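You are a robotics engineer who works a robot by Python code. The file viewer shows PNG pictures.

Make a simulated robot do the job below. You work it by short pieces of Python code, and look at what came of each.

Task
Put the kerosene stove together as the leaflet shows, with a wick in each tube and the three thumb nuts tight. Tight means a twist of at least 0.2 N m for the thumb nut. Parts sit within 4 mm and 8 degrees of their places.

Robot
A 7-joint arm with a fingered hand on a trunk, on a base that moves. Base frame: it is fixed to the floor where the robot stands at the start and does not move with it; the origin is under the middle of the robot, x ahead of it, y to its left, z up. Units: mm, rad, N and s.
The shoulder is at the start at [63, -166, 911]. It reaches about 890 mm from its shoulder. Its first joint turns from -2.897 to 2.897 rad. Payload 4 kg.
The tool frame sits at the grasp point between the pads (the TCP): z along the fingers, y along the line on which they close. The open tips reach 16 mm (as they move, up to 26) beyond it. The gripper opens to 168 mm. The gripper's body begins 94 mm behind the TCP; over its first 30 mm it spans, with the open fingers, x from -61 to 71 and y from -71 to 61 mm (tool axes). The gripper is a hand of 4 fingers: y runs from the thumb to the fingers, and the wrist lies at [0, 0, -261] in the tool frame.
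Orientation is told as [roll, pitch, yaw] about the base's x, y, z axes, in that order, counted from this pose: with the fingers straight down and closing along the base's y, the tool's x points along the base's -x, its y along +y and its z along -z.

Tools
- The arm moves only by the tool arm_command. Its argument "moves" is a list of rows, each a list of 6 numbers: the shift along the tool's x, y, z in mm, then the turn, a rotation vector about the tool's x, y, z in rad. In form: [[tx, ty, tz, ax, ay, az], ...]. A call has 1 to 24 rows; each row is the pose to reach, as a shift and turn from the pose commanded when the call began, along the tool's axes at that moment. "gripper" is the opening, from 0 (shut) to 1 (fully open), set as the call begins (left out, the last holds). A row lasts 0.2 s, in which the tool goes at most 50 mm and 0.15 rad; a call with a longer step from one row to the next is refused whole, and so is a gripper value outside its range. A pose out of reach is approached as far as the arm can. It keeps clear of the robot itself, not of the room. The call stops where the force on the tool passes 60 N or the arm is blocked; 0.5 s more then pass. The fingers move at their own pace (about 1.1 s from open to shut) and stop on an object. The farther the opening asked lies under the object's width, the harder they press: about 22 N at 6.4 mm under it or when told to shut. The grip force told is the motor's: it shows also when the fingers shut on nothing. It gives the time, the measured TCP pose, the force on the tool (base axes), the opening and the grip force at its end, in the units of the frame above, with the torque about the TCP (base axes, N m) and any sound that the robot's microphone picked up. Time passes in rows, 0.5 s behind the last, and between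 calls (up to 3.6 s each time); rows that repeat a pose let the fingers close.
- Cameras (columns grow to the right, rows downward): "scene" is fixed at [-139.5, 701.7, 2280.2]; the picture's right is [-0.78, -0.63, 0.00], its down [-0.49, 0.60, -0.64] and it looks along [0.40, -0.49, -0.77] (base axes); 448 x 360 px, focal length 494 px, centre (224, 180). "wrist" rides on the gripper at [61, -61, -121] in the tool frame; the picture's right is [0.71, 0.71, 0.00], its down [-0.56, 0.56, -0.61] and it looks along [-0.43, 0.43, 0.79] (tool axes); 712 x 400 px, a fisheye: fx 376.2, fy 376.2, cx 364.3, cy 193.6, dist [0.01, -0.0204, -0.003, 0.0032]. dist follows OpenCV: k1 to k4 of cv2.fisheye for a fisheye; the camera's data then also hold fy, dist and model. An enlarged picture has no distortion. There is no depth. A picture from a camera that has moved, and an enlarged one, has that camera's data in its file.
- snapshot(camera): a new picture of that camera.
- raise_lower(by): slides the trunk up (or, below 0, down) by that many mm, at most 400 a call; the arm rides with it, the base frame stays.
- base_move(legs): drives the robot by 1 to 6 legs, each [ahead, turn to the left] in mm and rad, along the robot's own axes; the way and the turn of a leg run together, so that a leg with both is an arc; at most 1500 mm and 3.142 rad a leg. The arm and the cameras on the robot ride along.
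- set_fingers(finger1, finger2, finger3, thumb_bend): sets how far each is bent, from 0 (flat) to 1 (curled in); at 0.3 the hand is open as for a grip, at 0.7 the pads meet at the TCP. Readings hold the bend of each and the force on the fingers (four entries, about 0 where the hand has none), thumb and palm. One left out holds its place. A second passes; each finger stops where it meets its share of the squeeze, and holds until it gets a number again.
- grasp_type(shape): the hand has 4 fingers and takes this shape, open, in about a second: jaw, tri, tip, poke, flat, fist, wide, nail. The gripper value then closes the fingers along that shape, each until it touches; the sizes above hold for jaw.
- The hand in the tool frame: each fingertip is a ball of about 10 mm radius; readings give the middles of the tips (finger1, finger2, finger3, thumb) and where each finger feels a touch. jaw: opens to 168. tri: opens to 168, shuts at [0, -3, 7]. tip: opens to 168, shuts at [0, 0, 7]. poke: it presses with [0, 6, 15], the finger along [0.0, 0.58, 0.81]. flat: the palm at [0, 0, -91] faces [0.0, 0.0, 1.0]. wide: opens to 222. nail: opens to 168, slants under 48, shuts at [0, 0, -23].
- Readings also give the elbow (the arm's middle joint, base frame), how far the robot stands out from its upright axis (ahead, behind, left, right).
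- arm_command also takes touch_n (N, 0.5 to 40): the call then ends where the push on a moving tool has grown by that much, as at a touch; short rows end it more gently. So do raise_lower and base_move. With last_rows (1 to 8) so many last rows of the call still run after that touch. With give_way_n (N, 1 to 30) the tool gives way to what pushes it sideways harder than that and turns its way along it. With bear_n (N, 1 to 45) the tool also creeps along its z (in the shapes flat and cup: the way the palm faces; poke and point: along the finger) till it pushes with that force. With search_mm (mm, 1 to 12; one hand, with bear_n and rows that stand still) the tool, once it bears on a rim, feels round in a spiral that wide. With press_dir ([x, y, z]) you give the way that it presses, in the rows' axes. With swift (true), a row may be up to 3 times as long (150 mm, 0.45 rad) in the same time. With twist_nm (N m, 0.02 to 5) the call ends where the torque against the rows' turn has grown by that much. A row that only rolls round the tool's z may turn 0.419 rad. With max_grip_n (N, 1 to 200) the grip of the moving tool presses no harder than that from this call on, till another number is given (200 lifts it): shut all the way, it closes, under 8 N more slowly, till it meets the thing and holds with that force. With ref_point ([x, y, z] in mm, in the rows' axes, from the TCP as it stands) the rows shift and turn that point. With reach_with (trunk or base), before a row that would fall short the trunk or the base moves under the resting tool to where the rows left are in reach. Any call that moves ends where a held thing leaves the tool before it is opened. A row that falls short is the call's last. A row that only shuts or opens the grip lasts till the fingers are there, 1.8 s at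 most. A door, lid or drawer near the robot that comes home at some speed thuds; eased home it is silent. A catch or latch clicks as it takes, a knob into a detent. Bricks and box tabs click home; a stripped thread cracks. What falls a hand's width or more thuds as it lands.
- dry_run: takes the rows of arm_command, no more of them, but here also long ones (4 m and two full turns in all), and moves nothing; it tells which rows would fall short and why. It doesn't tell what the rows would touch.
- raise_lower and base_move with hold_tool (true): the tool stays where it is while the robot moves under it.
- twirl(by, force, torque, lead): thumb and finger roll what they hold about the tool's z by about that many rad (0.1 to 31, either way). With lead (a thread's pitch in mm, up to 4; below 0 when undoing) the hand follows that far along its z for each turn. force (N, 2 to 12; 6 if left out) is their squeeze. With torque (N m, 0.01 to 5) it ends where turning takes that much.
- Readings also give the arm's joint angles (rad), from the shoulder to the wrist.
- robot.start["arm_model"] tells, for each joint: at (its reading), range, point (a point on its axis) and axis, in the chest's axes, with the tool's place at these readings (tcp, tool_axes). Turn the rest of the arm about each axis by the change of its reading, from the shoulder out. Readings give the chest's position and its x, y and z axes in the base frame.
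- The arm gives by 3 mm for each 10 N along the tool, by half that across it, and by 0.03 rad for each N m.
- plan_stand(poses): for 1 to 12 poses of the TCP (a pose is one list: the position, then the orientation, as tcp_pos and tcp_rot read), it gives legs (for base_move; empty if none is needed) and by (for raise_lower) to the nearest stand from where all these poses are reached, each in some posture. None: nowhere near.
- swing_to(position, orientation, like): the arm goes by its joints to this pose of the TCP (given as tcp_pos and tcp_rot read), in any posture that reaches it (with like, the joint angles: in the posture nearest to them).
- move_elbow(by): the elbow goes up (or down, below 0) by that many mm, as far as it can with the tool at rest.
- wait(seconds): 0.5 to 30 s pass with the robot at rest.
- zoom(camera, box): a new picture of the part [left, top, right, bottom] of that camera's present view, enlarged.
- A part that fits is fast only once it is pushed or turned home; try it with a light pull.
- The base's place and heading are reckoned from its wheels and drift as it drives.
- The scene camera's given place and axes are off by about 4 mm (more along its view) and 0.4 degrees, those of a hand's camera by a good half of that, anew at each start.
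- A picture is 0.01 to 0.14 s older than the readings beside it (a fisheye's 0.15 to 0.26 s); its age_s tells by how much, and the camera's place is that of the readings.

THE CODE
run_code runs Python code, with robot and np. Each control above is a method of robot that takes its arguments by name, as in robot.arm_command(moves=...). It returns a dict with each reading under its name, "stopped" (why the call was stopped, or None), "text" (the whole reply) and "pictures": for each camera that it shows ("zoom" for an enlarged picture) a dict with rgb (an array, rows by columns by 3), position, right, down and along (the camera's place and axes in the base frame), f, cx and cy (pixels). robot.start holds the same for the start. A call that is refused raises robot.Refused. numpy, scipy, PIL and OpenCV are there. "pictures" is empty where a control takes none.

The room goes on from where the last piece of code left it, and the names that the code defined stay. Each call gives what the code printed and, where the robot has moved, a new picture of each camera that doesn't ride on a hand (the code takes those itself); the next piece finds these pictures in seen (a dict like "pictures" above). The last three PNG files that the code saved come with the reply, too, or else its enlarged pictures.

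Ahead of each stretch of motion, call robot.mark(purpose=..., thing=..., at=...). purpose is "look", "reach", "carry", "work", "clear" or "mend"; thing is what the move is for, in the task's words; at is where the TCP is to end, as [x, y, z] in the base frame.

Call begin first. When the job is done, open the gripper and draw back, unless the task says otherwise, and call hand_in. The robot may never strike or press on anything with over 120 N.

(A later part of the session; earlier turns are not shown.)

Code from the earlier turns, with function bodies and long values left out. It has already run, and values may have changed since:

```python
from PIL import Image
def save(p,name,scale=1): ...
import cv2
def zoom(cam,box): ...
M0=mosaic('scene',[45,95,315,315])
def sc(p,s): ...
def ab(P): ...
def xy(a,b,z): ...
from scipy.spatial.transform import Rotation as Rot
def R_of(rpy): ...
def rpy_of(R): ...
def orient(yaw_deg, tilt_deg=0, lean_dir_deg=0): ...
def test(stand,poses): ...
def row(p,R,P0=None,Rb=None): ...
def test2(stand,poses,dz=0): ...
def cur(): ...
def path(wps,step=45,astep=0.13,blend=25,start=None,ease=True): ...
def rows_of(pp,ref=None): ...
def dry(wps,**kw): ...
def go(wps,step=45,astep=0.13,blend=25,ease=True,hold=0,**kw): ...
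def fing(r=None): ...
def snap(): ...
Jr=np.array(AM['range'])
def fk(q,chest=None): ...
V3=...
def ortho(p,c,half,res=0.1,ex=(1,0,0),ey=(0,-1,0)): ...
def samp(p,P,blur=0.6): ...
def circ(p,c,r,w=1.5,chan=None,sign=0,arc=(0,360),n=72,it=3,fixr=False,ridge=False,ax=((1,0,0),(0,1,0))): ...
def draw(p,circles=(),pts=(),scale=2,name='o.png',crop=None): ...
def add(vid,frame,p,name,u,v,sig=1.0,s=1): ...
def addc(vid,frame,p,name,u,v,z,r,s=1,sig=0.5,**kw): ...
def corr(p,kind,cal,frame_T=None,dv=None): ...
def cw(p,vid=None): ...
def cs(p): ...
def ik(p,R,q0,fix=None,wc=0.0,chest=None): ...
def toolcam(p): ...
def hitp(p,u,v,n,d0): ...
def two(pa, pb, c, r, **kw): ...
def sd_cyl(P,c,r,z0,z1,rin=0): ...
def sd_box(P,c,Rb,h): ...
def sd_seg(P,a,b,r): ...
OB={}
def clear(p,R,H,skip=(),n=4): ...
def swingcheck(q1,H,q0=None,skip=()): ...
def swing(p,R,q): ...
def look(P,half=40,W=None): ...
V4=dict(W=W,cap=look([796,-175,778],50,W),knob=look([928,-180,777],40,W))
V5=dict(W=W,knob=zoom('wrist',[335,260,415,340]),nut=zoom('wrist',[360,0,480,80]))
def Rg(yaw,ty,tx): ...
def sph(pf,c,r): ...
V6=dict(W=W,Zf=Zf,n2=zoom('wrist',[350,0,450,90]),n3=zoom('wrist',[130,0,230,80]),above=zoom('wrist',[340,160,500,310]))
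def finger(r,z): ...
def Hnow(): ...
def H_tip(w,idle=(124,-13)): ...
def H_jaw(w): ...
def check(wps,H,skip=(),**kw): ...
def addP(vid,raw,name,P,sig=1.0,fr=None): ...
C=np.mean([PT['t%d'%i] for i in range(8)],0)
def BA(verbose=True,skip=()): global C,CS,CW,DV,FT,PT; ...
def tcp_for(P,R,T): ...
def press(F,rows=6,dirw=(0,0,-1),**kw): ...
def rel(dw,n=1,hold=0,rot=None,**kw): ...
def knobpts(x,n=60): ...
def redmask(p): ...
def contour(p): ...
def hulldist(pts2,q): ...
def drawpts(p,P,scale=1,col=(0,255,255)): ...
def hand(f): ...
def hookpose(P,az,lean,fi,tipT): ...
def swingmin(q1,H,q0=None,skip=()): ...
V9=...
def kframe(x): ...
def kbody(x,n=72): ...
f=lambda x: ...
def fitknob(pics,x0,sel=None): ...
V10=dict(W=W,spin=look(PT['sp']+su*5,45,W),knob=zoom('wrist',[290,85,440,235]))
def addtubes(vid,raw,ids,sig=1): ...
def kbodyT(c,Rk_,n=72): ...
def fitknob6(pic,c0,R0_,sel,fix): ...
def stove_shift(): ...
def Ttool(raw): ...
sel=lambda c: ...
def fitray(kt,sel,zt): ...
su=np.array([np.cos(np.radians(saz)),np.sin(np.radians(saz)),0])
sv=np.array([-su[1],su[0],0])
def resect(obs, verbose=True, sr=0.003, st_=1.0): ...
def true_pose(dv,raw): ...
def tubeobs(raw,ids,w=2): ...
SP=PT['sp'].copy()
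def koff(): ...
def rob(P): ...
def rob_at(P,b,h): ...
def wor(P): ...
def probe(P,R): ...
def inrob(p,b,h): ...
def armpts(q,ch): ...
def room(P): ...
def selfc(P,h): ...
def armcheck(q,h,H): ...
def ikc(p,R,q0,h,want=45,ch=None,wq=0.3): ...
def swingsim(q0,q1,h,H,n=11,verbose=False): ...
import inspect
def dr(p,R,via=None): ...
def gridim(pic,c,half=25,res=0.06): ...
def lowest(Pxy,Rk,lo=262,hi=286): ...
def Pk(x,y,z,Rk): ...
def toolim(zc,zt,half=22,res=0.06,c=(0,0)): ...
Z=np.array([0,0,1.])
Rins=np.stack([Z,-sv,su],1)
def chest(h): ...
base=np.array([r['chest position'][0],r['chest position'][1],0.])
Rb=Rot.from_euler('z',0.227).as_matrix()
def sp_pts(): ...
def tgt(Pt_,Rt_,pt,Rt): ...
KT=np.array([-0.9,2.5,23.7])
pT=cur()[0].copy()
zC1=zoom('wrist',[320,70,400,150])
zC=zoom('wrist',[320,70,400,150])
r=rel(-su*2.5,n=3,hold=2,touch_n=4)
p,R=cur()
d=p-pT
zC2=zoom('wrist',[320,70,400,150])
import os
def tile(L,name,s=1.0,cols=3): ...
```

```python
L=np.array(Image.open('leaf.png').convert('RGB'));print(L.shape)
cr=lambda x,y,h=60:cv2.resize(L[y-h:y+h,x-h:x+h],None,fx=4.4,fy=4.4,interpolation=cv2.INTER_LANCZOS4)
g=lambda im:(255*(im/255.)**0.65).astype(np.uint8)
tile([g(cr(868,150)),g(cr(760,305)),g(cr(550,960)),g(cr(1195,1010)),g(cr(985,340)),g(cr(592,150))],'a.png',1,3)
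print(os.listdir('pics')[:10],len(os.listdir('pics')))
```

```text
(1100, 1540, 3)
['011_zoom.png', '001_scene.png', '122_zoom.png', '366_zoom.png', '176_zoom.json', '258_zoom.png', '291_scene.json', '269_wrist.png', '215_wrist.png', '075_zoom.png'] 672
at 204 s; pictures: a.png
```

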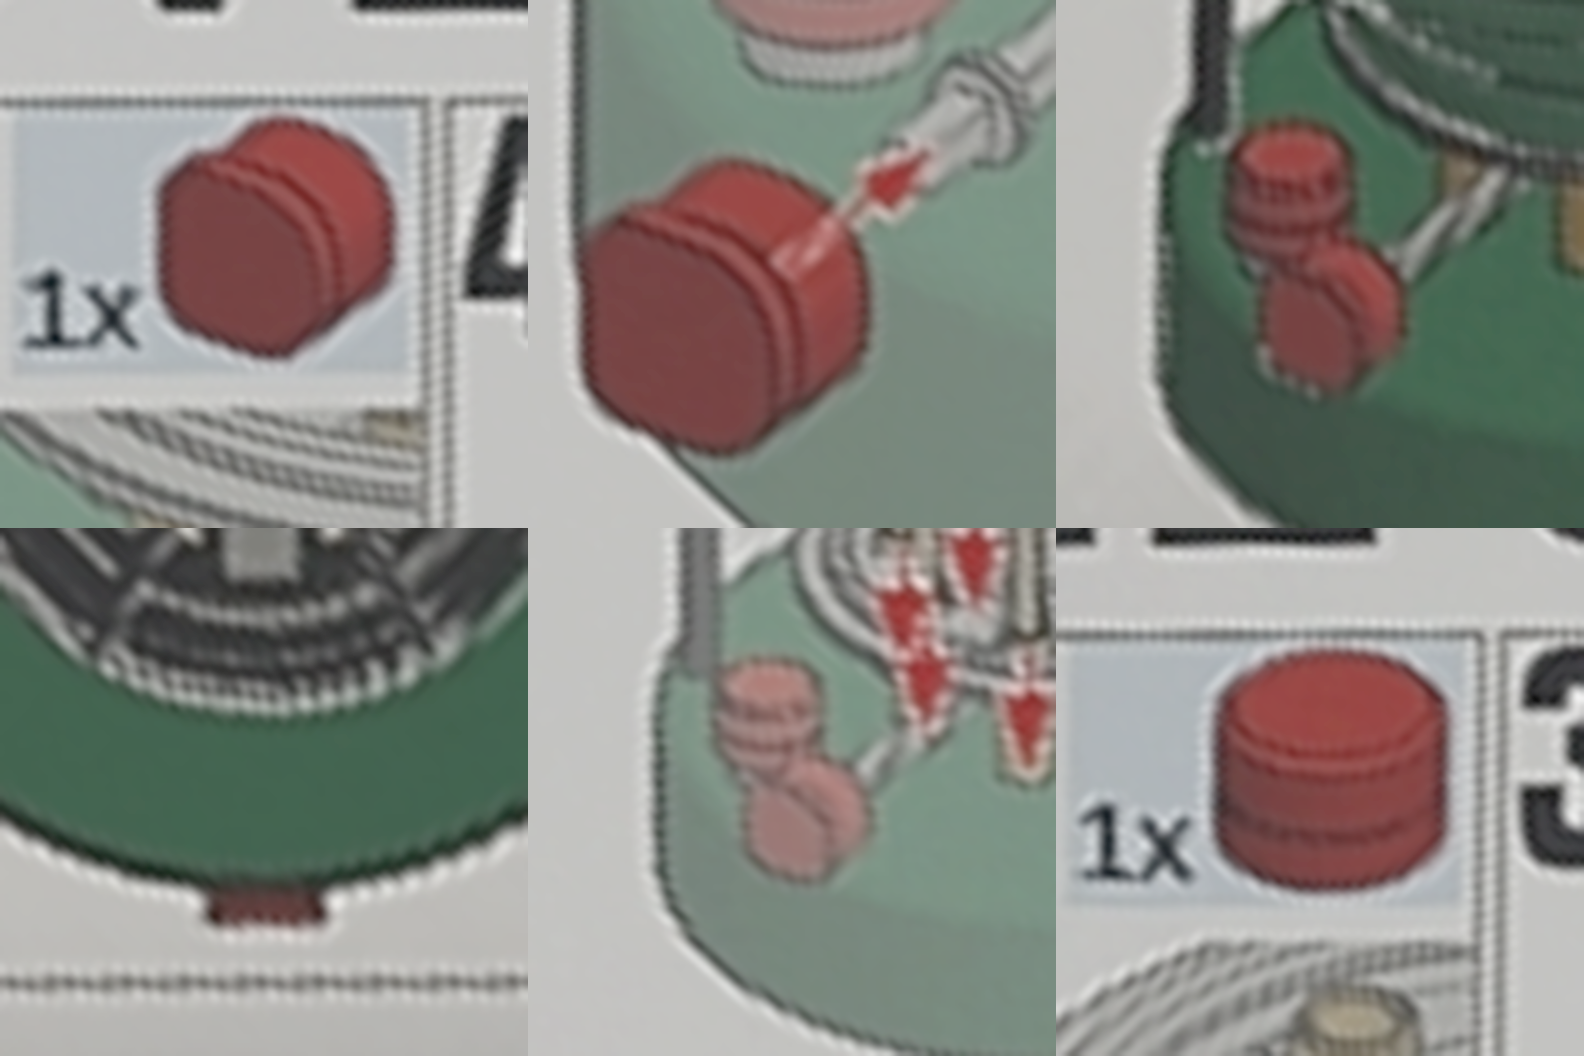

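```python
def snd(r):
    for l in r['text'].split('\n'):
        if any(w in l for w in('sound','hear','click','thud','crack')): print('SOUND:',l)
r=rel(su*17,n=10,hold=3,touch_n=24,max_grip_n=16);fing();print(r['text'].split('\n')[-1]);snd(r)
p,R=cur();d=p-pT;F=np.array(r['force']);print('depth',d@su,d@sv,d[2],'F',F@su,F@sv,F[2])
zC3=zoom('wrist',[320,70,400,150]);Image.fromarray(np.hstack([zC1['rgb'],zC3['rgb']])).save('z.png')
zs=stove_shift();save(zs,'s.png',2)
```

```text
stopped: None | time_s=206.9 tcp_pos=[434.4, -165.2, 840.0] tcp_rot=[0.792, 1.559, -2.122] force=[-14.7, -3.5, 1.0] ft_torque=[0.03, -0.09, 0.01] gripper_width=21.4 finger_force=16.1 joint angles=[-1.321, 1.442, 1.323, 1.925, 0.897, -1.726, 2.454] elbow=[164.6, -166.9, 1101.1] robot x, y, heading=[-159.6, -376.1, 0.228] trunk travel left (down, up)=[-555.0, 35.0]
{'gripper_width': 21.4, 'finger_force': 16.1, 'shape': 'jaw', 'bend': [0.65, 0.64, 0.65, 0.66], 'finger forces': [16.6, 18.9, 15.9, 0.0, 18.6, 0.1], 'fingertips': [[19.7, -0.7, 6.2], [-0.1, 21.6, 7.3], [-20.6, 0.1, 6.4], [-0.1, -19.5, 7.1]], 'touch': [[13.5, 0.0, 5.8], [0.4, 15.3, 7.5], [-14.7, 0.8, 6.0], [0.6, -12.0, 7.2]]}
stops so far: 2
depth 23.66776659390849 -3.3341902249672644 -1.2000000000000455 F -15.110903509981563 -0.024394918054673864 1.0
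[]
at 207 s; pictures: scene, z.png, s.png
```

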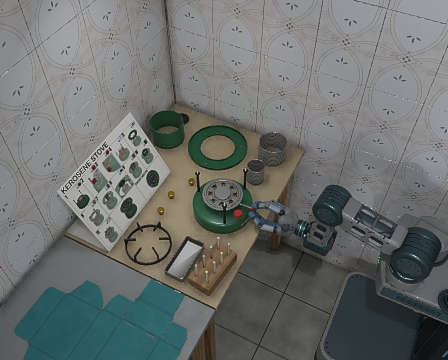

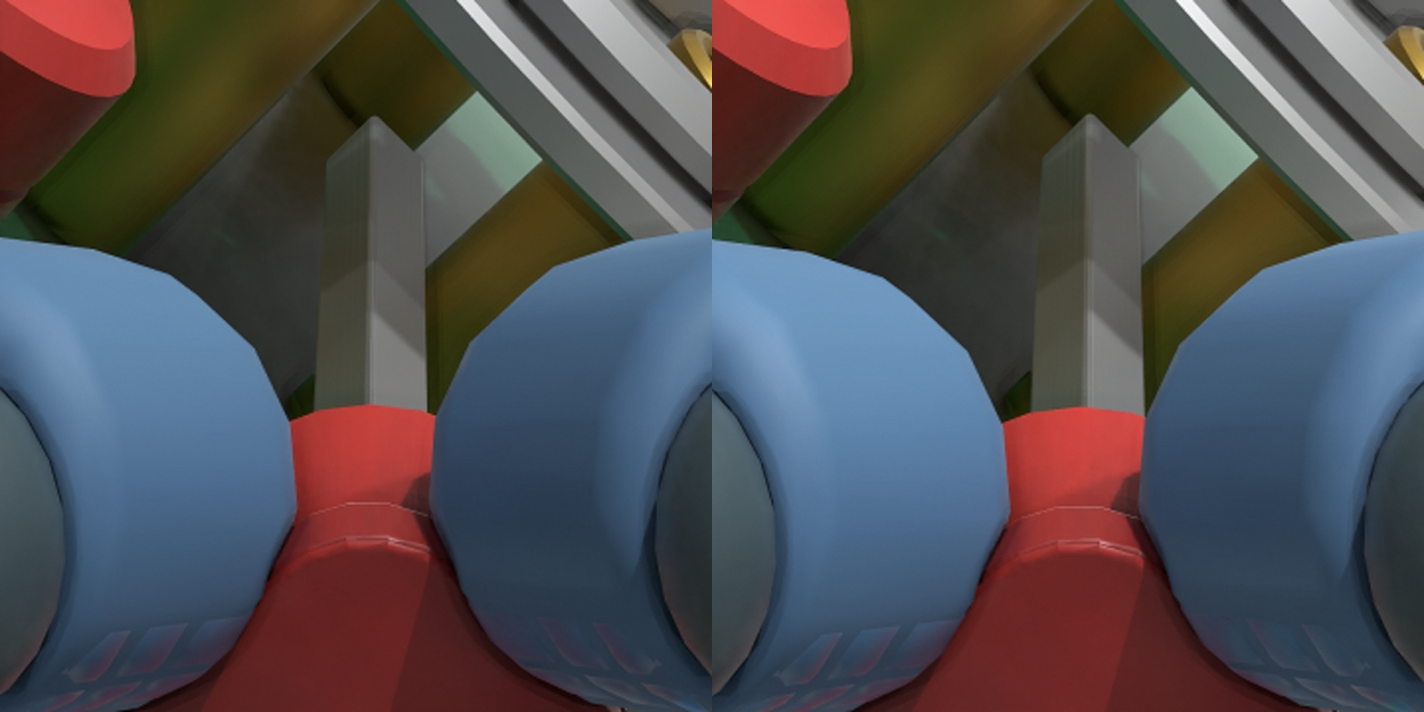

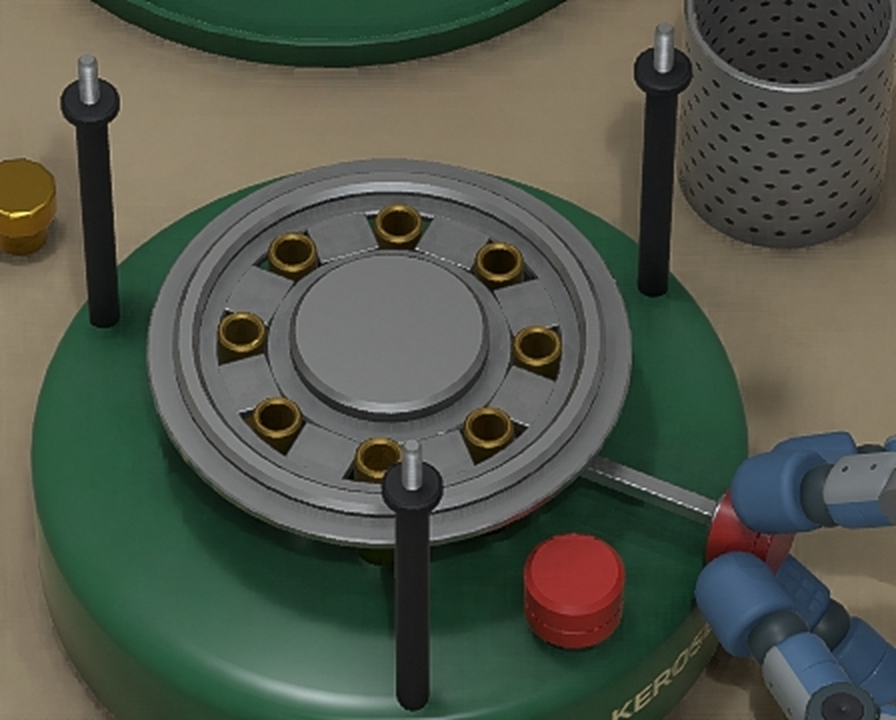

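```python
r=rel(-su*10.5,n=6,hold=2,touch_n=20);fing();print(r['text'].split('\n')[-1]);snd(r)
p,R=cur();d=p-pT;F=np.array(r['force']);print('depth',d@su,d@sv,d[2],'F',F@su,F@sv,F[2])
zC4=zoom('wrist',[320,70,400,150]);Image.fromarray(np.hstack([zC3['rgb'],zC4['rgb']])).save('z.png')
zs2=zoom('scene',[232,195,282,235]);save(zs2,'s.png',2)
```

```text
stopped: None | time_s=209.1 tcp_pos=[428.8, -167.2, 838.6] tcp_rot=[0.899, 1.561, -2.017] force=[0.3, -0.4, 0.5] ft_torque=[0.02, -0.02, 0.0] gripper_width=21.1 finger_force=16.0 joint angles=[-1.34, 1.468, 1.318, 1.936, 0.883, -1.737, 2.438] elbow=[164.8, -168.4, 1099.5] robot x, y, heading=[-159.6, -376.1, 0.228] trunk travel left (down, up)=[-555.0, 35.0]
{'gripper_width': 21.1, 'finger_force': 16.0, 'shape': 'jaw', 'bend': [0.65, 0.64, 0.65, 0.66], 'finger forces': [14.6, 17.1, 14.6, 0.0, 16.3, 0.0], 'fingertips': [[19.7, -0.7, 6.2], [-0.1, 21.6, 7.3], [-20.6, 0.1, 6.4], [-0.1, -19.5, 7.1]], 'touch': [[13.5, 0.1, 6.3], [0.4, 16.0, 7.2], [-15.5, -0.3, 6.1], [-0.7, -12.3, 6.5]]}
stops so far: 2
depth 17.75786543198062 -3.992269442268064 -2.6000000000000227 F 0.1999337669578847 -0.45828647026726665 0.5
at 209 s; pictures: scene, z.png, s.png
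```

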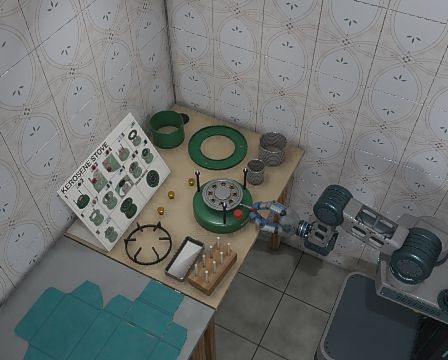

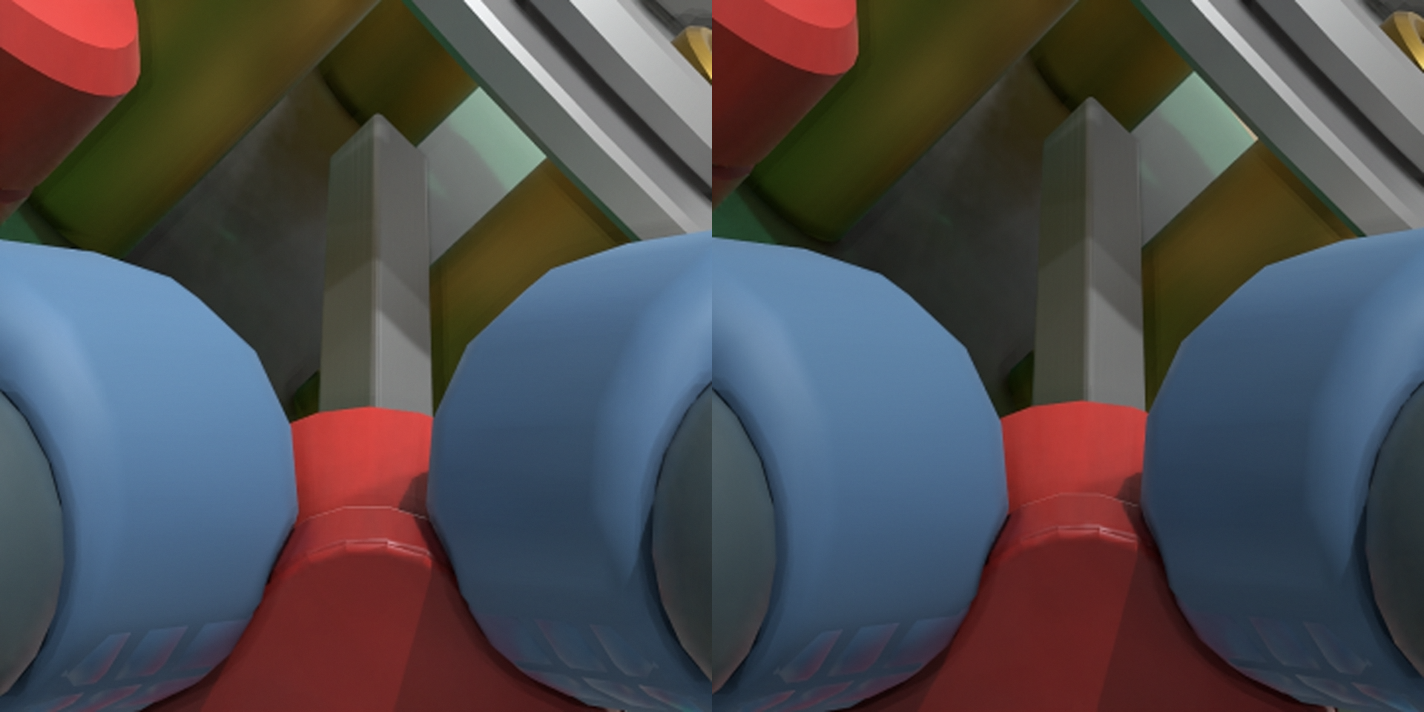

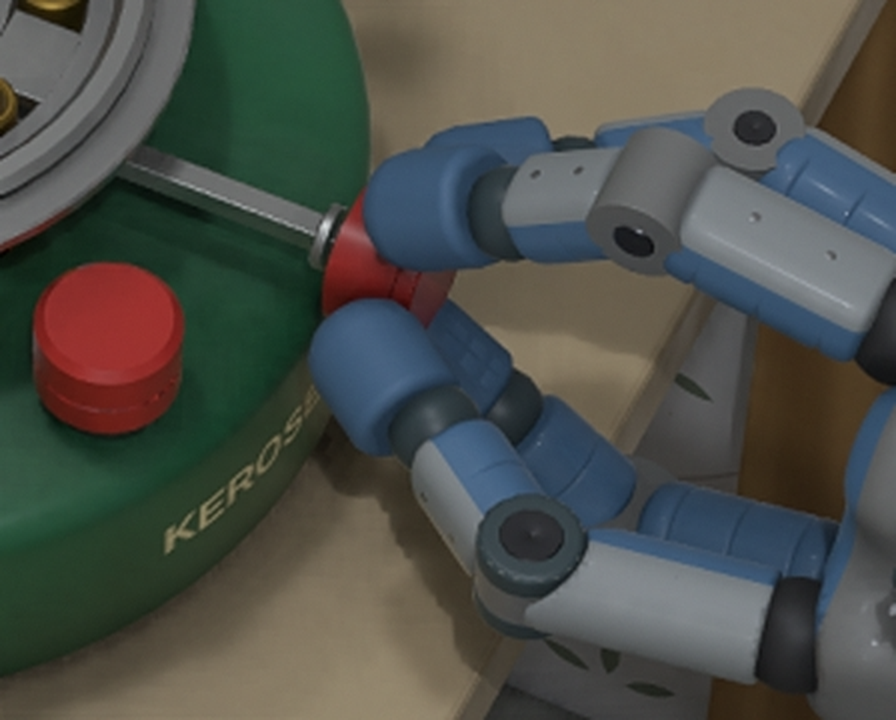

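```python
r=rel(su*7,n=5,touch_n=4);snd(r)
p,R=cur();d=p-pT;F=np.array(r['force']);print('depth',d@su,d@sv,d[2],'F',F@su,F@sv,F[2])
zC5=zoom('wrist',[320,70,400,150]);zs3=zoom('scene',[232,195,282,235])
print(clear(SP+su*(5.5+14)-Rins@KT,Rins,H_jaw(42+7)))
robot.mark(purpose='clear',thing='knob',at=[float(x) for x in p-su*45])
r=rel(su*0,n=1,hold=1,gripper=0.24);fing()
zC6=zoom('wrist',[320,70,400,150]);zs4=zoom('scene',[232,195,282,235])
tile([zC5,zC6],'z.png');tile([zs3,zs4],'s.png',1.5)
```

```text
stopped: stopped in row 5: the force on the tool changed by as much as was asked; the commanded pose now lies on the row's line, as far along as the tool got | time_s=210.7 tcp_pos=[433.3, -164.8, 838.3] tcp_rot=[0.908, 1.559, -2.006] force=[-0.6, 0.4, 0.1] ft_torque=[-0.03, 0.01, -0.02] gripper_width=21.0 finger_force=16.0 joint angles=[-1.326, 1.449, 1.319, 1.932, 0.885, -1.731, 2.44] elbow=[164.3, -169.5, 1100.0] robot x, y, heading=[-159.6, -376.1, 0.228] trunk travel left (down, up)=[-555.0, 35.0]
depth 22.689289728728962 -2.691863964949544 -2.900000000000091 F -0.4918874287910112 0.5273013914236979 0.1
[(1.1, 'tank'), (1.2, 'table'), (15.8, 'cap'), (15.8, 'spindle')]
stopped: None | time_s=211.9 tcp_pos=[433.6, -164.7, 838.2] tcp_rot=[0.883, 1.559, -2.033] force=[-0.2, -0.2, 0.5] ft_torque=[-0.04, 0.0, 0.01] gripper_width=41.3 finger_force=0.1 joint angles=[-1.326, 1.449, 1.319, 1.93, 0.885, -1.731, 2.442] elbow=[162.7, -165.8, 1097.9] robot x, y, heading=[-159.6, -376.1, 0.228] trunk travel left (down, up)=[-555.0, 35.0]
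{'gripper_width': 41.3, 'finger_force': 0.1, 'shape': 'jaw', 'bend': [0.6, 0.6, 0.6, 0.6], 'finger forces': [0.0, 0.0, 0.0, 0.0, 0.1, 0.0], 'fingertips': [[28.8, 0.9, 7.0], [-0.8, 30.1, 5.6], [-29.5, 0.2, 6.6], [-0.1, -29.1, 6.8]]}
at 212 s; pictures: scene, z.png, s.png
```

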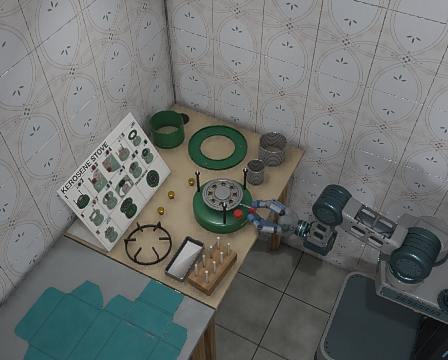

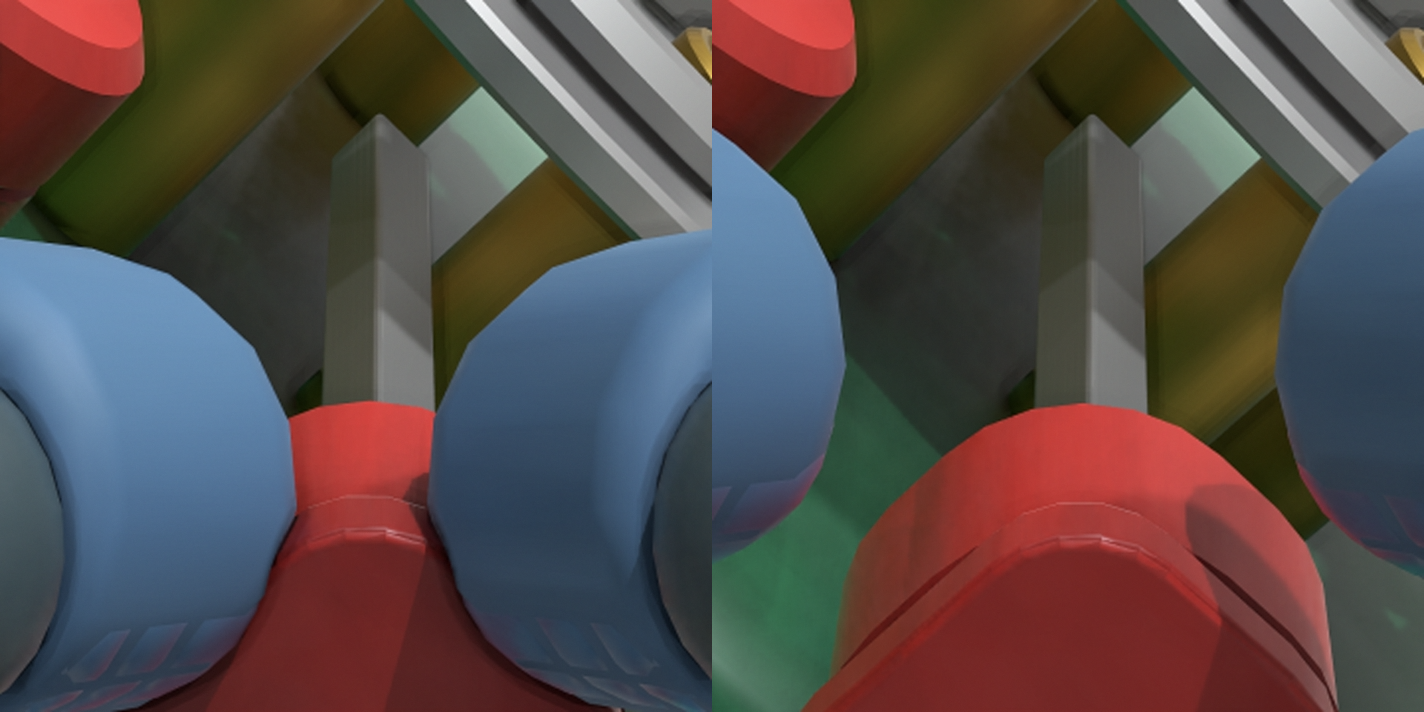

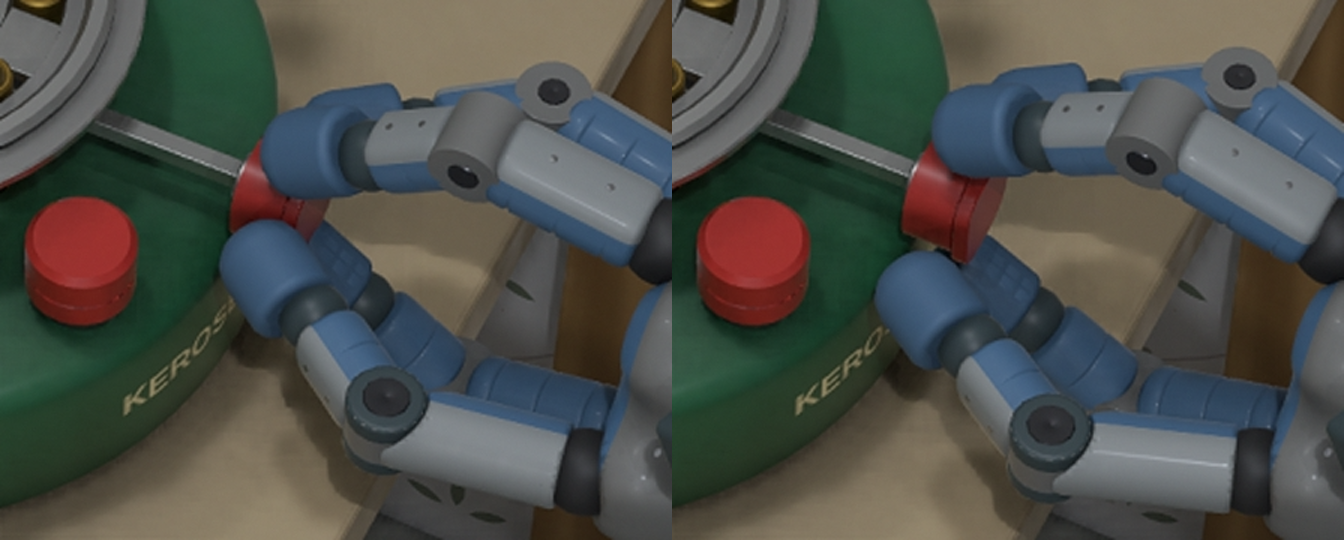

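```python
r=rel(-su*55+Z*4,n=4);fing()
W=snap();save(W,'w.png',1.8)
zS=cs(zoom('scene',[190,165,265,225]));z0=cs(M0);A=[];B=[]
for i in range(8):
    a=circ(z0,PT['t%d'%i],6.2,w=2.5,chan=(1,1,-1.5),ridge=True);b=circ(zS,a[0]+su*7,6.2,w=3,chan=(1,1,-1.5),ridge=True,it=4)
    print(i,(b[0]-a[0])[:2].round(2),round(a[1],2),round(b[1],2),round(a[2],2),round(b[2],2));A.append(a[0]);B.append(b[0])
save(zS,'s.png',2)
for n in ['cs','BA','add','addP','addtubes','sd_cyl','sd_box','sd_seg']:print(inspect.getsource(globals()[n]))
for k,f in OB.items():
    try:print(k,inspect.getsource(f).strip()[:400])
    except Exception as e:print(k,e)
```

```text
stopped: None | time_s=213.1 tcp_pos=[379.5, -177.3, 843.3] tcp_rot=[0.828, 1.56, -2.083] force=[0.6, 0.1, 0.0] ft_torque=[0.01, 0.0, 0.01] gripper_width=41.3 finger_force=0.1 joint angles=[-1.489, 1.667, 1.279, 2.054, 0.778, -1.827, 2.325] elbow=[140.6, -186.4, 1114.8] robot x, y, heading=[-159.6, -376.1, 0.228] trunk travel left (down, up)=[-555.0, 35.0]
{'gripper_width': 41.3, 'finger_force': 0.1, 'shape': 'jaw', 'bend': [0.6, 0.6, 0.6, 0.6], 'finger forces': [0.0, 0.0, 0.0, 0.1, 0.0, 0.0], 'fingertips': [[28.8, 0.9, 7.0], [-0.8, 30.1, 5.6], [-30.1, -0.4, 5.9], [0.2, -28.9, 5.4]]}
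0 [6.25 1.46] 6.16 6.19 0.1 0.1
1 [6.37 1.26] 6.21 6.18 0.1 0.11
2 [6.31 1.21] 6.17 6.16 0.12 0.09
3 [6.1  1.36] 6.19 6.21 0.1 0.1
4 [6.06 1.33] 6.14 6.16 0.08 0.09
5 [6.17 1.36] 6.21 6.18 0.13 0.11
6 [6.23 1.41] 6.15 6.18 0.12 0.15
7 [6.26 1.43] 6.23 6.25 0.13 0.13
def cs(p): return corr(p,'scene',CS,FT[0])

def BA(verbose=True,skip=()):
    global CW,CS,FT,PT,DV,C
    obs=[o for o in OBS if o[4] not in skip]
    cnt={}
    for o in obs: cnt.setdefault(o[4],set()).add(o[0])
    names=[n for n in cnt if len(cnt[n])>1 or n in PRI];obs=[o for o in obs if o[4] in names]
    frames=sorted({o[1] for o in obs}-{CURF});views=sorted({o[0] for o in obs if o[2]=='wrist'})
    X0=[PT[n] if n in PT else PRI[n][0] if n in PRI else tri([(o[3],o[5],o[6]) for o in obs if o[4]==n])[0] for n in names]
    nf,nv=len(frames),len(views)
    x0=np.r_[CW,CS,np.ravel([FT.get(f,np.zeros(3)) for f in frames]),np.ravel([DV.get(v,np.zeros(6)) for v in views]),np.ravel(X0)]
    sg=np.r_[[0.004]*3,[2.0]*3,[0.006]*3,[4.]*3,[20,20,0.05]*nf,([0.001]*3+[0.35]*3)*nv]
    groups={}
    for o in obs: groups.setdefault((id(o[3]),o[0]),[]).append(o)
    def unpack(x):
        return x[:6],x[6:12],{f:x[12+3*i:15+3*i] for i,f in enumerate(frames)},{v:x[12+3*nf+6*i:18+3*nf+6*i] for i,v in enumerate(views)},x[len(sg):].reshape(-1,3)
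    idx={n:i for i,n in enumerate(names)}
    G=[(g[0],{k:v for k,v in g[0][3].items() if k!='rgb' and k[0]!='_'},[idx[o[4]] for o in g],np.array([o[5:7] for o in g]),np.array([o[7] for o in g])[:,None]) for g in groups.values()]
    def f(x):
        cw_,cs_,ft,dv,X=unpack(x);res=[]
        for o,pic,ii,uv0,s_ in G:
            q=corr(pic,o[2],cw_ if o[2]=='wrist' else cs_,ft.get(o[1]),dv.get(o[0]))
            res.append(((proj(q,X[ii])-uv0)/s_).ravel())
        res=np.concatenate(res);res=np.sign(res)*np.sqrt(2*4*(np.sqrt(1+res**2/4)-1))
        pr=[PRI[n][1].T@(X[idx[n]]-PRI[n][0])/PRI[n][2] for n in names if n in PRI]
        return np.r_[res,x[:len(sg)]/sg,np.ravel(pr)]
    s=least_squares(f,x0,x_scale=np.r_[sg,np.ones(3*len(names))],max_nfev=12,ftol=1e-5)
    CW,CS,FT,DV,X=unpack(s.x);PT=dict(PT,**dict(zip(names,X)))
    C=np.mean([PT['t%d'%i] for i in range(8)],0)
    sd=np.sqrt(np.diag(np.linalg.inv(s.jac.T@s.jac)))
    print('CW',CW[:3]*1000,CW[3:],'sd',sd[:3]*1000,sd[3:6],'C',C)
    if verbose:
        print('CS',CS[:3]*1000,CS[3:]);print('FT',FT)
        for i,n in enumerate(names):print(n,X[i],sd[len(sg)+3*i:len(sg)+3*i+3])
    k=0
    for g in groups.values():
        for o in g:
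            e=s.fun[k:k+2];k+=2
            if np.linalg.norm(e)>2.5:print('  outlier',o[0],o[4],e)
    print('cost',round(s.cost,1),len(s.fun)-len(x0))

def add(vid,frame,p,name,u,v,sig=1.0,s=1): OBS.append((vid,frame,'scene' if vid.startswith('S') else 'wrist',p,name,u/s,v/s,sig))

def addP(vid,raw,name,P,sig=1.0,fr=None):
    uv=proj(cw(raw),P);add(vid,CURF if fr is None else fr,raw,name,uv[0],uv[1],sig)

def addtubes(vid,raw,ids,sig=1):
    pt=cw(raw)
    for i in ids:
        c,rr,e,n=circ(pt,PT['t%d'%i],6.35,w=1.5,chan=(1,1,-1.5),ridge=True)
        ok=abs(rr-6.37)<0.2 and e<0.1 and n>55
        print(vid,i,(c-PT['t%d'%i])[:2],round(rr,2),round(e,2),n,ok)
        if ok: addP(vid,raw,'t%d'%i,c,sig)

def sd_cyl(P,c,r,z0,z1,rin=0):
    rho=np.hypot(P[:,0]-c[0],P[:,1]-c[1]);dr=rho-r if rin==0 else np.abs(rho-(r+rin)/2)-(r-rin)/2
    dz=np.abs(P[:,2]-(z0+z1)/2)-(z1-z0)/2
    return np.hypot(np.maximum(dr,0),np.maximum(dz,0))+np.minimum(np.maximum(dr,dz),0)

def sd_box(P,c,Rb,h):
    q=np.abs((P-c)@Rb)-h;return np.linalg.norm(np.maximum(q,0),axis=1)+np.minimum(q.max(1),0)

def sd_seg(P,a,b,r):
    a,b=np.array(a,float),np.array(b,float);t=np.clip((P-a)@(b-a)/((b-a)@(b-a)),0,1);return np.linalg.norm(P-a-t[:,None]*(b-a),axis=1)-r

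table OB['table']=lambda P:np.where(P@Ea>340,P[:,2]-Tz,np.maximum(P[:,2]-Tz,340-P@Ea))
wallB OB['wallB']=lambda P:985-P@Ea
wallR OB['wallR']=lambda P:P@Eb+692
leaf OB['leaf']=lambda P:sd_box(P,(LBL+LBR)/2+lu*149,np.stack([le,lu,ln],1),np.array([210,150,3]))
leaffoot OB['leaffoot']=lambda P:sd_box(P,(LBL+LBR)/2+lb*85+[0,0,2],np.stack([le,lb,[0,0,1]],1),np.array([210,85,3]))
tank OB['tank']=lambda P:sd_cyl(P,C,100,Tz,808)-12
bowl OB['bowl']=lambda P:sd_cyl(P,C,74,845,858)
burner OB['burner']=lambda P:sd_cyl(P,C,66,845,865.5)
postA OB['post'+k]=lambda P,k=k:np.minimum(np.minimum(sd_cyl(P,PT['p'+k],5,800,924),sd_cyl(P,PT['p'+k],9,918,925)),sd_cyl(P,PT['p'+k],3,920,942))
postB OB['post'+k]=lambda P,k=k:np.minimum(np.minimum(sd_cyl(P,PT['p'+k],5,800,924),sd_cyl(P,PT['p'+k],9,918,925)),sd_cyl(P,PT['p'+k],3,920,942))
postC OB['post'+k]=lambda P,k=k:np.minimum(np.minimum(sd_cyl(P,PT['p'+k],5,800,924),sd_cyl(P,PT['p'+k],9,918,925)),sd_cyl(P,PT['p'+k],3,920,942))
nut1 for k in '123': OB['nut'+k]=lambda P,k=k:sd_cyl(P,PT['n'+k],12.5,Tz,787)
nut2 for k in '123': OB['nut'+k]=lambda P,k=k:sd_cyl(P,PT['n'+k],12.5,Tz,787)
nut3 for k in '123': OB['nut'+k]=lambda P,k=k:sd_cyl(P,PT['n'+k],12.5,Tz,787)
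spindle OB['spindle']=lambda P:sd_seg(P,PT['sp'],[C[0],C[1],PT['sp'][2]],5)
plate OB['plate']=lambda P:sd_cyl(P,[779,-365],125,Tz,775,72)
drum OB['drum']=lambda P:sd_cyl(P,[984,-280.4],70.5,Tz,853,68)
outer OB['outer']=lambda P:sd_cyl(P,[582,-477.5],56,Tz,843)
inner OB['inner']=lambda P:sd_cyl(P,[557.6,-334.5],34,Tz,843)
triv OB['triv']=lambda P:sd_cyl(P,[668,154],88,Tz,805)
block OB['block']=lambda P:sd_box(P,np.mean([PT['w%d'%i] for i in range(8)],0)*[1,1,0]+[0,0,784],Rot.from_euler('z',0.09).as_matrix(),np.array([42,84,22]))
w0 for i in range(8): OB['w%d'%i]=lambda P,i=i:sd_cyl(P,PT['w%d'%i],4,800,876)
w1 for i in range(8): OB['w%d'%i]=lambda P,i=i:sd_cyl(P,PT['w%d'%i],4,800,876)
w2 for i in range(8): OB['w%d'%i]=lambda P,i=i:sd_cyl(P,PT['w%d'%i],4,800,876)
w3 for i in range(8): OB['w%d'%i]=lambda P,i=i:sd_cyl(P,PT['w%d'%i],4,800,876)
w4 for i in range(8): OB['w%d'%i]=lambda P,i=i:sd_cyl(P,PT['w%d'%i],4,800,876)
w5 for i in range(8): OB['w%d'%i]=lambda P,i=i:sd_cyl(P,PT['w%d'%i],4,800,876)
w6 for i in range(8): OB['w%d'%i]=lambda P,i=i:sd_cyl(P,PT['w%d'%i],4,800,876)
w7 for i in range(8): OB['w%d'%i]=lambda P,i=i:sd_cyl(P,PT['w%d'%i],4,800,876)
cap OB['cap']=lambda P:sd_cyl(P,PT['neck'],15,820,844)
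at 213 s; pictures: scene, w.png, s.png
```

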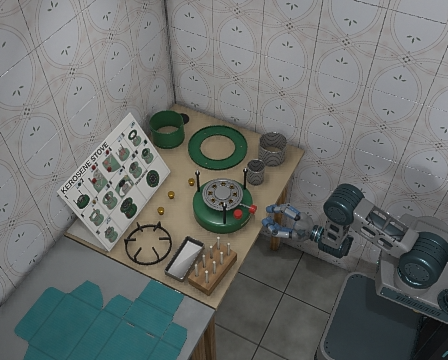

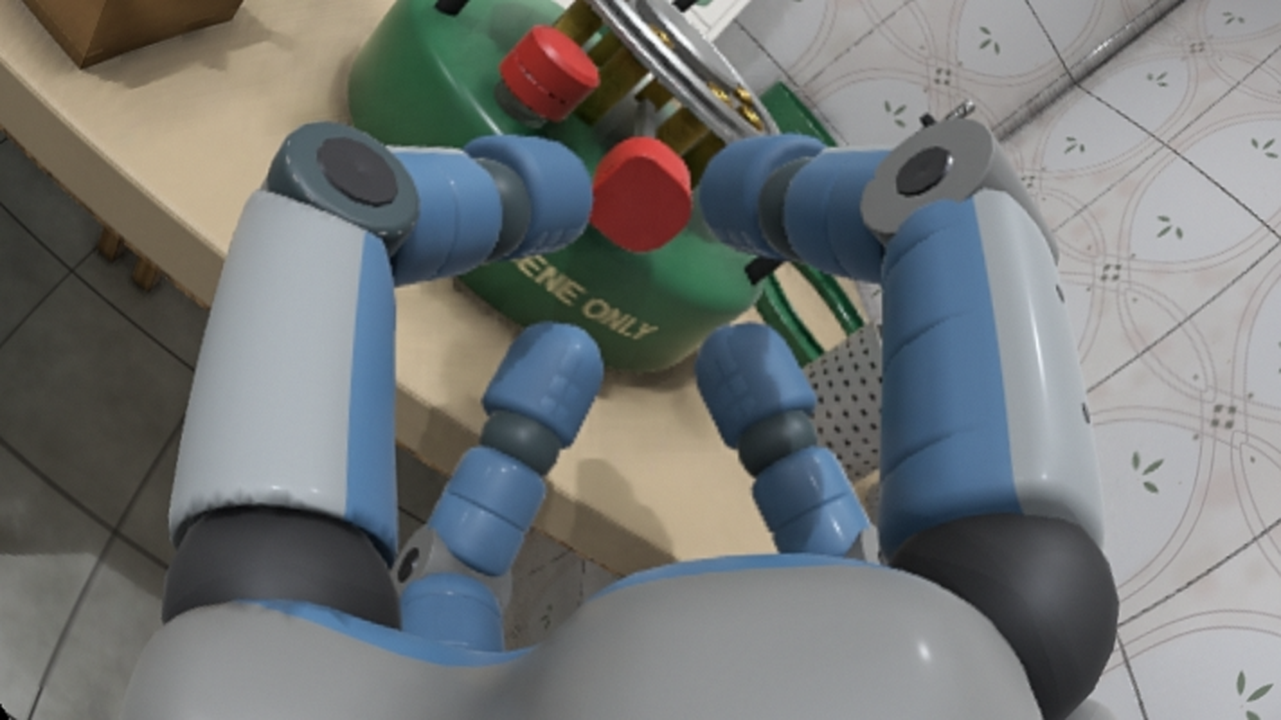

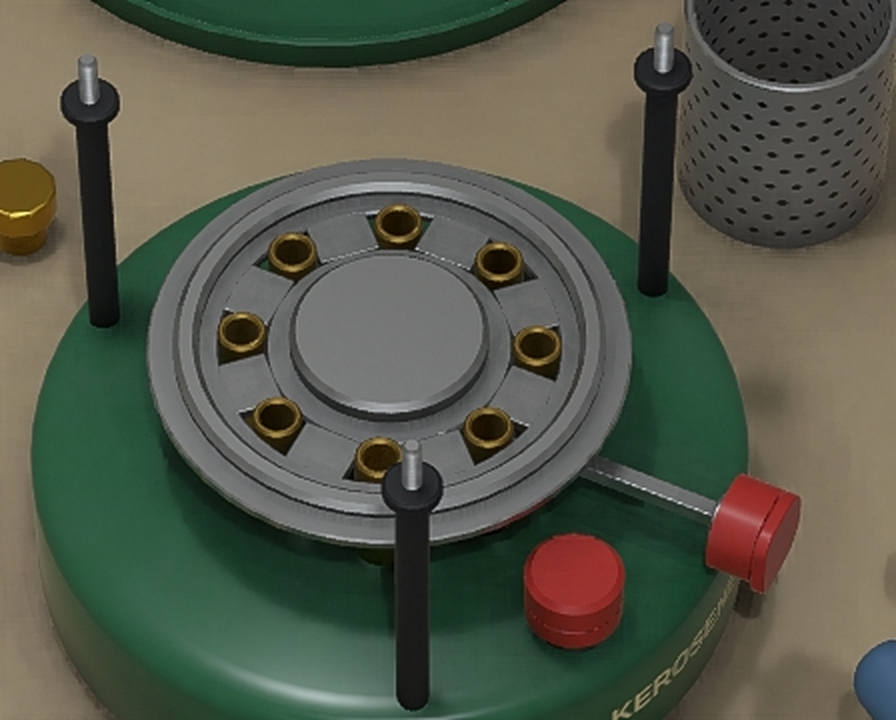

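```python
A=np.array(A);B=np.array(B);ca,cb=A.mean(0),B.mean(0)
th=np.sum((A-ca)[:,0]*(B-cb)[:,1]-(A-ca)[:,1]*(B-cb)[:,0])/np.sum(((A-ca)[:,:2])**2);print(cb-ca,np.degrees(th))
Rs_=Rot.from_euler('z',th).as_matrix();PTold=dict(PT)
for k in ['t%d'%i for i in range(8)]+['neck','pA','pB','pC','sp']: PT[k]=Rs_@(PT[k]-C)+C+(cb-ca)
C=np.mean([PT['t%d'%i] for i in range(8)],0);SP=PT['sp'];print(C,ab(C))
OB['knob']=lambda P:sd_seg(P,SP,SP+su*8,16.5)
def setbase(a,b,hd):
    global base,Rb
    base=xy(a,b,0);Rb=Rot.from_euler('z',hd).as_matrix()
T={'w0':PT['w0']*[1,1,0]+[0,0,874],'w6hi':PT['w6']*[1,1,0]+[0,0,985],'w1hi':PT['w1']*[1,1,0]+[0,0,985],'t2hi':PT['t2']*[1,1,0]+[0,0,985],'t2':PT['t2']*[1,1,0]+[0,0,890],
'pB':PT['pB']+[0,0,40],'pC':PT['pC']+[0,0,40],'n1':np.r_[PT['n1'][:2],786],'plate':np.array([780,-367,778.]),'inner':np.array([557.6,-334.5,835]),'innerhi':np.array([557.6,-334.5,1045]),'outer':np.array([582,-477.5,835]),'Chi':np.r_[C[:2],1060],'triv':np.array([667,154,790.])}
Ht=H_tip(20)
for a0 in (-60,-10,40,100):
    setbase(a0,-332,0.227);print('a0',a0)
    for k,P in T.items():
        best=None
        for q0_ in ([1.0,-0.8,0.8,2.2,0,0.3,0],[1.6,-0.3,0.8,1.8,0,0.3,0],[-0.5,1.2,0.8,2.0,0,0.3,0],[2.2,0.3,0.8,2.0,0,0.3,0]):
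            q,e=ik(P,orient(13),q0_,wc=3,chest=chest(0));mg=np.minimum(q-Jr[:,0],Jr[:,1]-q)[:6].min();ac=armcheck(q,0,Ht)
            sc_=min(mg,0.4)*100+min(ac['self'],40)-e*20+min(ac['room'],10)
            if best is None or sc_>best[0]+0.5:best=(sc_,q.round(1).tolist(),round(e,1),round(mg,2),ac['self'],ac['room'])
        print('  ',k,best[1:])
```

```text
[6.22 1.35 0.  ] 0.12063124529734826
[ 559.8  -135.53  862.35] [ 517.19 -253.48  862.35]
a0 -60
   w0 ([0.1, -0.9, 0.5, 1.8, -0.0, 0.8, -0.8], np.float64(0.0), np.float64(0.75), 198, 93)
   w6hi ([-0.7, -0.0, 0.5, 1.5, -0.0, 1.2, -0.9], np.float64(0.0), np.float64(0.81), 266, 204)
   w1hi ([0.1, -0.9, 0.2, 1.9, -0.0, 1.1, -0.7], np.float64(0.0), np.float64(0.71), 176, 204)
   t2hi ([0.5, -0.9, 0.2, 1.9, -0.0, 1.1, -1.2], np.float64(0.0), np.float64(0.71), 233, 204)
   t2 ([0.7, -1.1, 0.4, 1.9, -0.0, 0.8, -1.1], np.float64(0.0), np.float64(0.68), 222, 109)
   pB ([0.7, -1.0, 0.2, 1.9, -0.0, 1.1, -1.3], np.float64(0.0), np.float64(0.69), 225, 186)
   pC ([0.2, -0.8, 0.2, 1.8, -0.0, 1.1, -1.0], np.float64(0.0), np.float64(0.73), 223, 201)
   n1 ([-0.3, -0.0, 1.5, 0.3, -0.0, 1.3, -1.3], np.float64(18.9), np.float64(0.23), 270, 6)
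   plate ([0.3, -0.0, 1.4, 0.6, -0.0, 1.2, -1.9], np.float64(0.1), np.float64(0.53), 286, -3)
   inner ([1.0, -1.1, 0.6, 1.9, -0.0, 0.7, -1.5], np.float64(0.0), np.float64(0.7), 217, 54)
   innerhi ([0.6, -0.6, 0.1, 1.8, -0.0, 1.3, -1.6], np.float64(0.0), np.float64(0.74), 253, 174)
   outer ([1.1, -0.8, 0.7, 1.8, -0.0, 0.7, -1.9], np.float64(0.0), np.float64(0.81), 261, 29)
   Chi ([-0.1, -0.0, 0.1, 1.7, -0.0, 1.3, -1.4], np.float64(0.0), np.float64(0.68), 264, 244)
   triv ([-0.4, -0.0, 1.5, 0.3, -0.0, 1.3, -1.1], np.float64(34.6), np.float64(0.23), 246, 11)
a0 -10
   w0 ([0.2, -1.2, 0.5, 1.9, -0.0, 0.8, -0.7], np.float64(0.0), np.float64(0.66), 152, 93)
   w6hi ([-0.7, -0.0, 0.3, 1.7, -0.0, 1.1, -0.8], np.float64(0.0), np.float64(0.88), 230, 204)
   w1hi ([0.1, -1.1, 0.1, 1.9, -0.0, 1.1, -0.6], np.float64(0.0), np.float64(0.63), 137, 204)
   t2hi ([0.7, -1.2, 0.1, 1.9, -0.0, 1.1, -1.1], np.float64(0.0), np.float64(0.62), 186, 190)
   t2 ([0.8, -1.3, 0.4, 2.0, -0.0, 0.8, -1.1], np.float64(0.0), np.float64(0.58), 172, 109)
   pB ([0.9, -1.2, 0.1, 2.0, -0.0, 1.0, -1.2], np.float64(0.0), np.float64(0.6), 177, 165)
   pC ([0.4, -1.1, 0.2, 1.9, -0.0, 1.1, -0.9], np.float64(0.0), np.float64(0.65), 176, 201)
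   n1 ([-0.3, -0.0, 1.2, 0.8, -0.0, 1.1, -1.3], np.float64(0.0), np.float64(0.8), 305, 5)
   plate ([0.4, -0.1, 1.1, 1.1, -0.0, 0.9, -1.9], np.float64(0.0), np.float64(0.97), 318, -3)
   inner ([1.2, -1.3, 0.5, 2.0, -0.0, 0.6, -1.5], np.float64(0.0), np.float64(0.59), 167, 54)
   innerhi ([0.9, -1.0, 0.0, 1.9, -0.0, 1.3, -1.5], np.float64(0.0), np.float64(0.68), 211, 162)
   outer ([1.3, -1.0, 0.6, 1.9, -0.0, 0.7, -1.8], np.float64(0.0), np.float64(0.7), 222, 29)
   Chi ([0.2, -0.6, 0.0, 1.8, -0.0, 1.3, -1.2], np.float64(0.0), np.float64(0.7), 252, 219)
   triv ([-0.5, -0.0, 1.5, 0.3, -0.0, 1.3, -1.1], np.float64(1.2), np.float64(0.29), 245, 9)
a0 40
   w0 ([0.3, -1.3, 0.4, 2.0, -0.0, 0.7, -0.5], np.float64(0.0), np.float64(0.58), 109, 93)
   w6hi ([-0.5, -0.5, 0.3, 1.8, -0.0, 1.1, -0.6], np.float64(0.0), np.float64(0.77), 221, 203)
   w1hi ([0.2, -1.3, 0.1, 2.0, -0.0, 1.0, -0.4], np.float64(0.0), np.float64(0.56), 107, 198)
   t2hi ([0.8, -1.4, 0.1, 2.0, -0.0, 1.0, -1.0], np.float64(0.0), np.float64(0.53), 140, 174)
   t2 ([0.9, -1.5, 0.3, 2.1, -0.0, 0.7, -1.0], np.float64(0.0), np.float64(0.49), 122, 109)
   pB ([1.0, -1.5, 0.1, 2.1, -0.0, 1.0, -1.1], np.float64(0.0), np.float64(0.5), 132, 151)
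   pC ([0.5, -1.3, 0.1, 2.0, -0.0, 1.0, -0.7], np.float64(0.0), np.float64(0.56), 130, 201)
   n1 ([-0.3, -0.0, 1.0, 1.3, -0.0, 0.9, -1.3], np.float64(0.0), np.float64(1.05), 327, 5)
   plate ([0.5, -0.3, 0.9, 1.5, -0.0, 0.7, -1.8], np.float64(0.0), np.float64(1.1), 328, -3)
   inner ([1.4, -1.5, 0.5, 2.1, -0.0, 0.6, -1.4], np.float64(0.0), np.float64(0.5), 118, 54)
   innerhi ([1.1, -1.2, -0.1, 2.0, -0.0, 1.2, -1.5], np.float64(0.0), np.float64(0.6), 173, 145)
   outer ([1.5, -1.2, 0.6, 2.0, -0.0, 0.6, -1.8], np.float64(0.0), np.float64(0.61), 188, 29)
   Chi ([0.5, -1.0, -0.0, 1.9, -0.0, 1.3, -1.1], np.float64(0.0), np.float64(0.68), 217, 203)
   triv ([-0.5, -0.0, 1.1, 1.0, -0.0, 1.0, -1.1], np.float64(0.0), np.float64(0.94), 291, 9)
a0 100
   w0 ([0.4, -1.5, 0.4, 2.1, -0.0, 0.7, -0.4], np.float64(0.0), np.float64(0.49), 68, 93)
   w6hi ([-0.3, -0.9, 0.2, 1.8, -0.0, 1.1, -0.4], np.float64(0.0), np.float64(0.72), 203, 185)
   w1hi ([0.2, -1.5, 0.0, 2.1, -0.0, 1.0, -0.3], np.float64(0.0), np.float64(0.48), 93, 184)
   t2hi ([0.9, -1.7, -0.0, 2.1, -0.0, 1.0, -0.9], np.float64(0.0), np.float64(0.42), 91, 160)
   t2 ([1.1, -1.8, 0.2, 2.2, -0.0, 0.7, -0.9], np.float64(0.0), np.float64(0.38), 62, 109)
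   pB ([1.2, -1.7, -0.0, 2.2, -0.0, 1.0, -1.1], np.float64(0.0), np.float64(0.39), 83, 139)
   pC ([0.6, -1.6, 0.0, 2.1, -0.0, 1.0, -0.6], np.float64(0.0), np.float64(0.46), 82, 188)
   n1 ([-0.2, -0.2, 0.8, 1.6, -0.0, 0.7, -1.2], np.float64(0.0), np.float64(0.93), 306, 5)
   plate ([0.8, -0.6, 0.8, 1.7, -0.0, 0.6, -1.8], np.float64(0.0), np.float64(0.89), 287, -3)
   inner ([1.6, -1.8, 0.4, 2.2, -0.0, 0.5, -1.4], np.float64(0.0), np.float64(0.39), 58, 54)
   innerhi ([1.3, -1.5, -0.2, 2.1, -0.0, 1.2, -1.4], np.float64(0.0), np.float64(0.49), 138, 133)
   outer ([1.8, -1.5, 0.5, 2.0, -0.0, 0.6, -1.9], np.float64(0.0), np.float64(0.52), 158, 29)
   Chi ([0.6, -1.3, -0.1, 2.0, -0.0, 1.3, -0.9], np.float64(0.0), np.float64(0.57), 175, 189)
   triv ([-0.5, -0.0, 0.9, 1.4, -0.0, 0.8, -1.0], np.float64(0.0), np.float64(1.13), 310, 9)
at 213 s; pictures: none, as the robot has not moved
```

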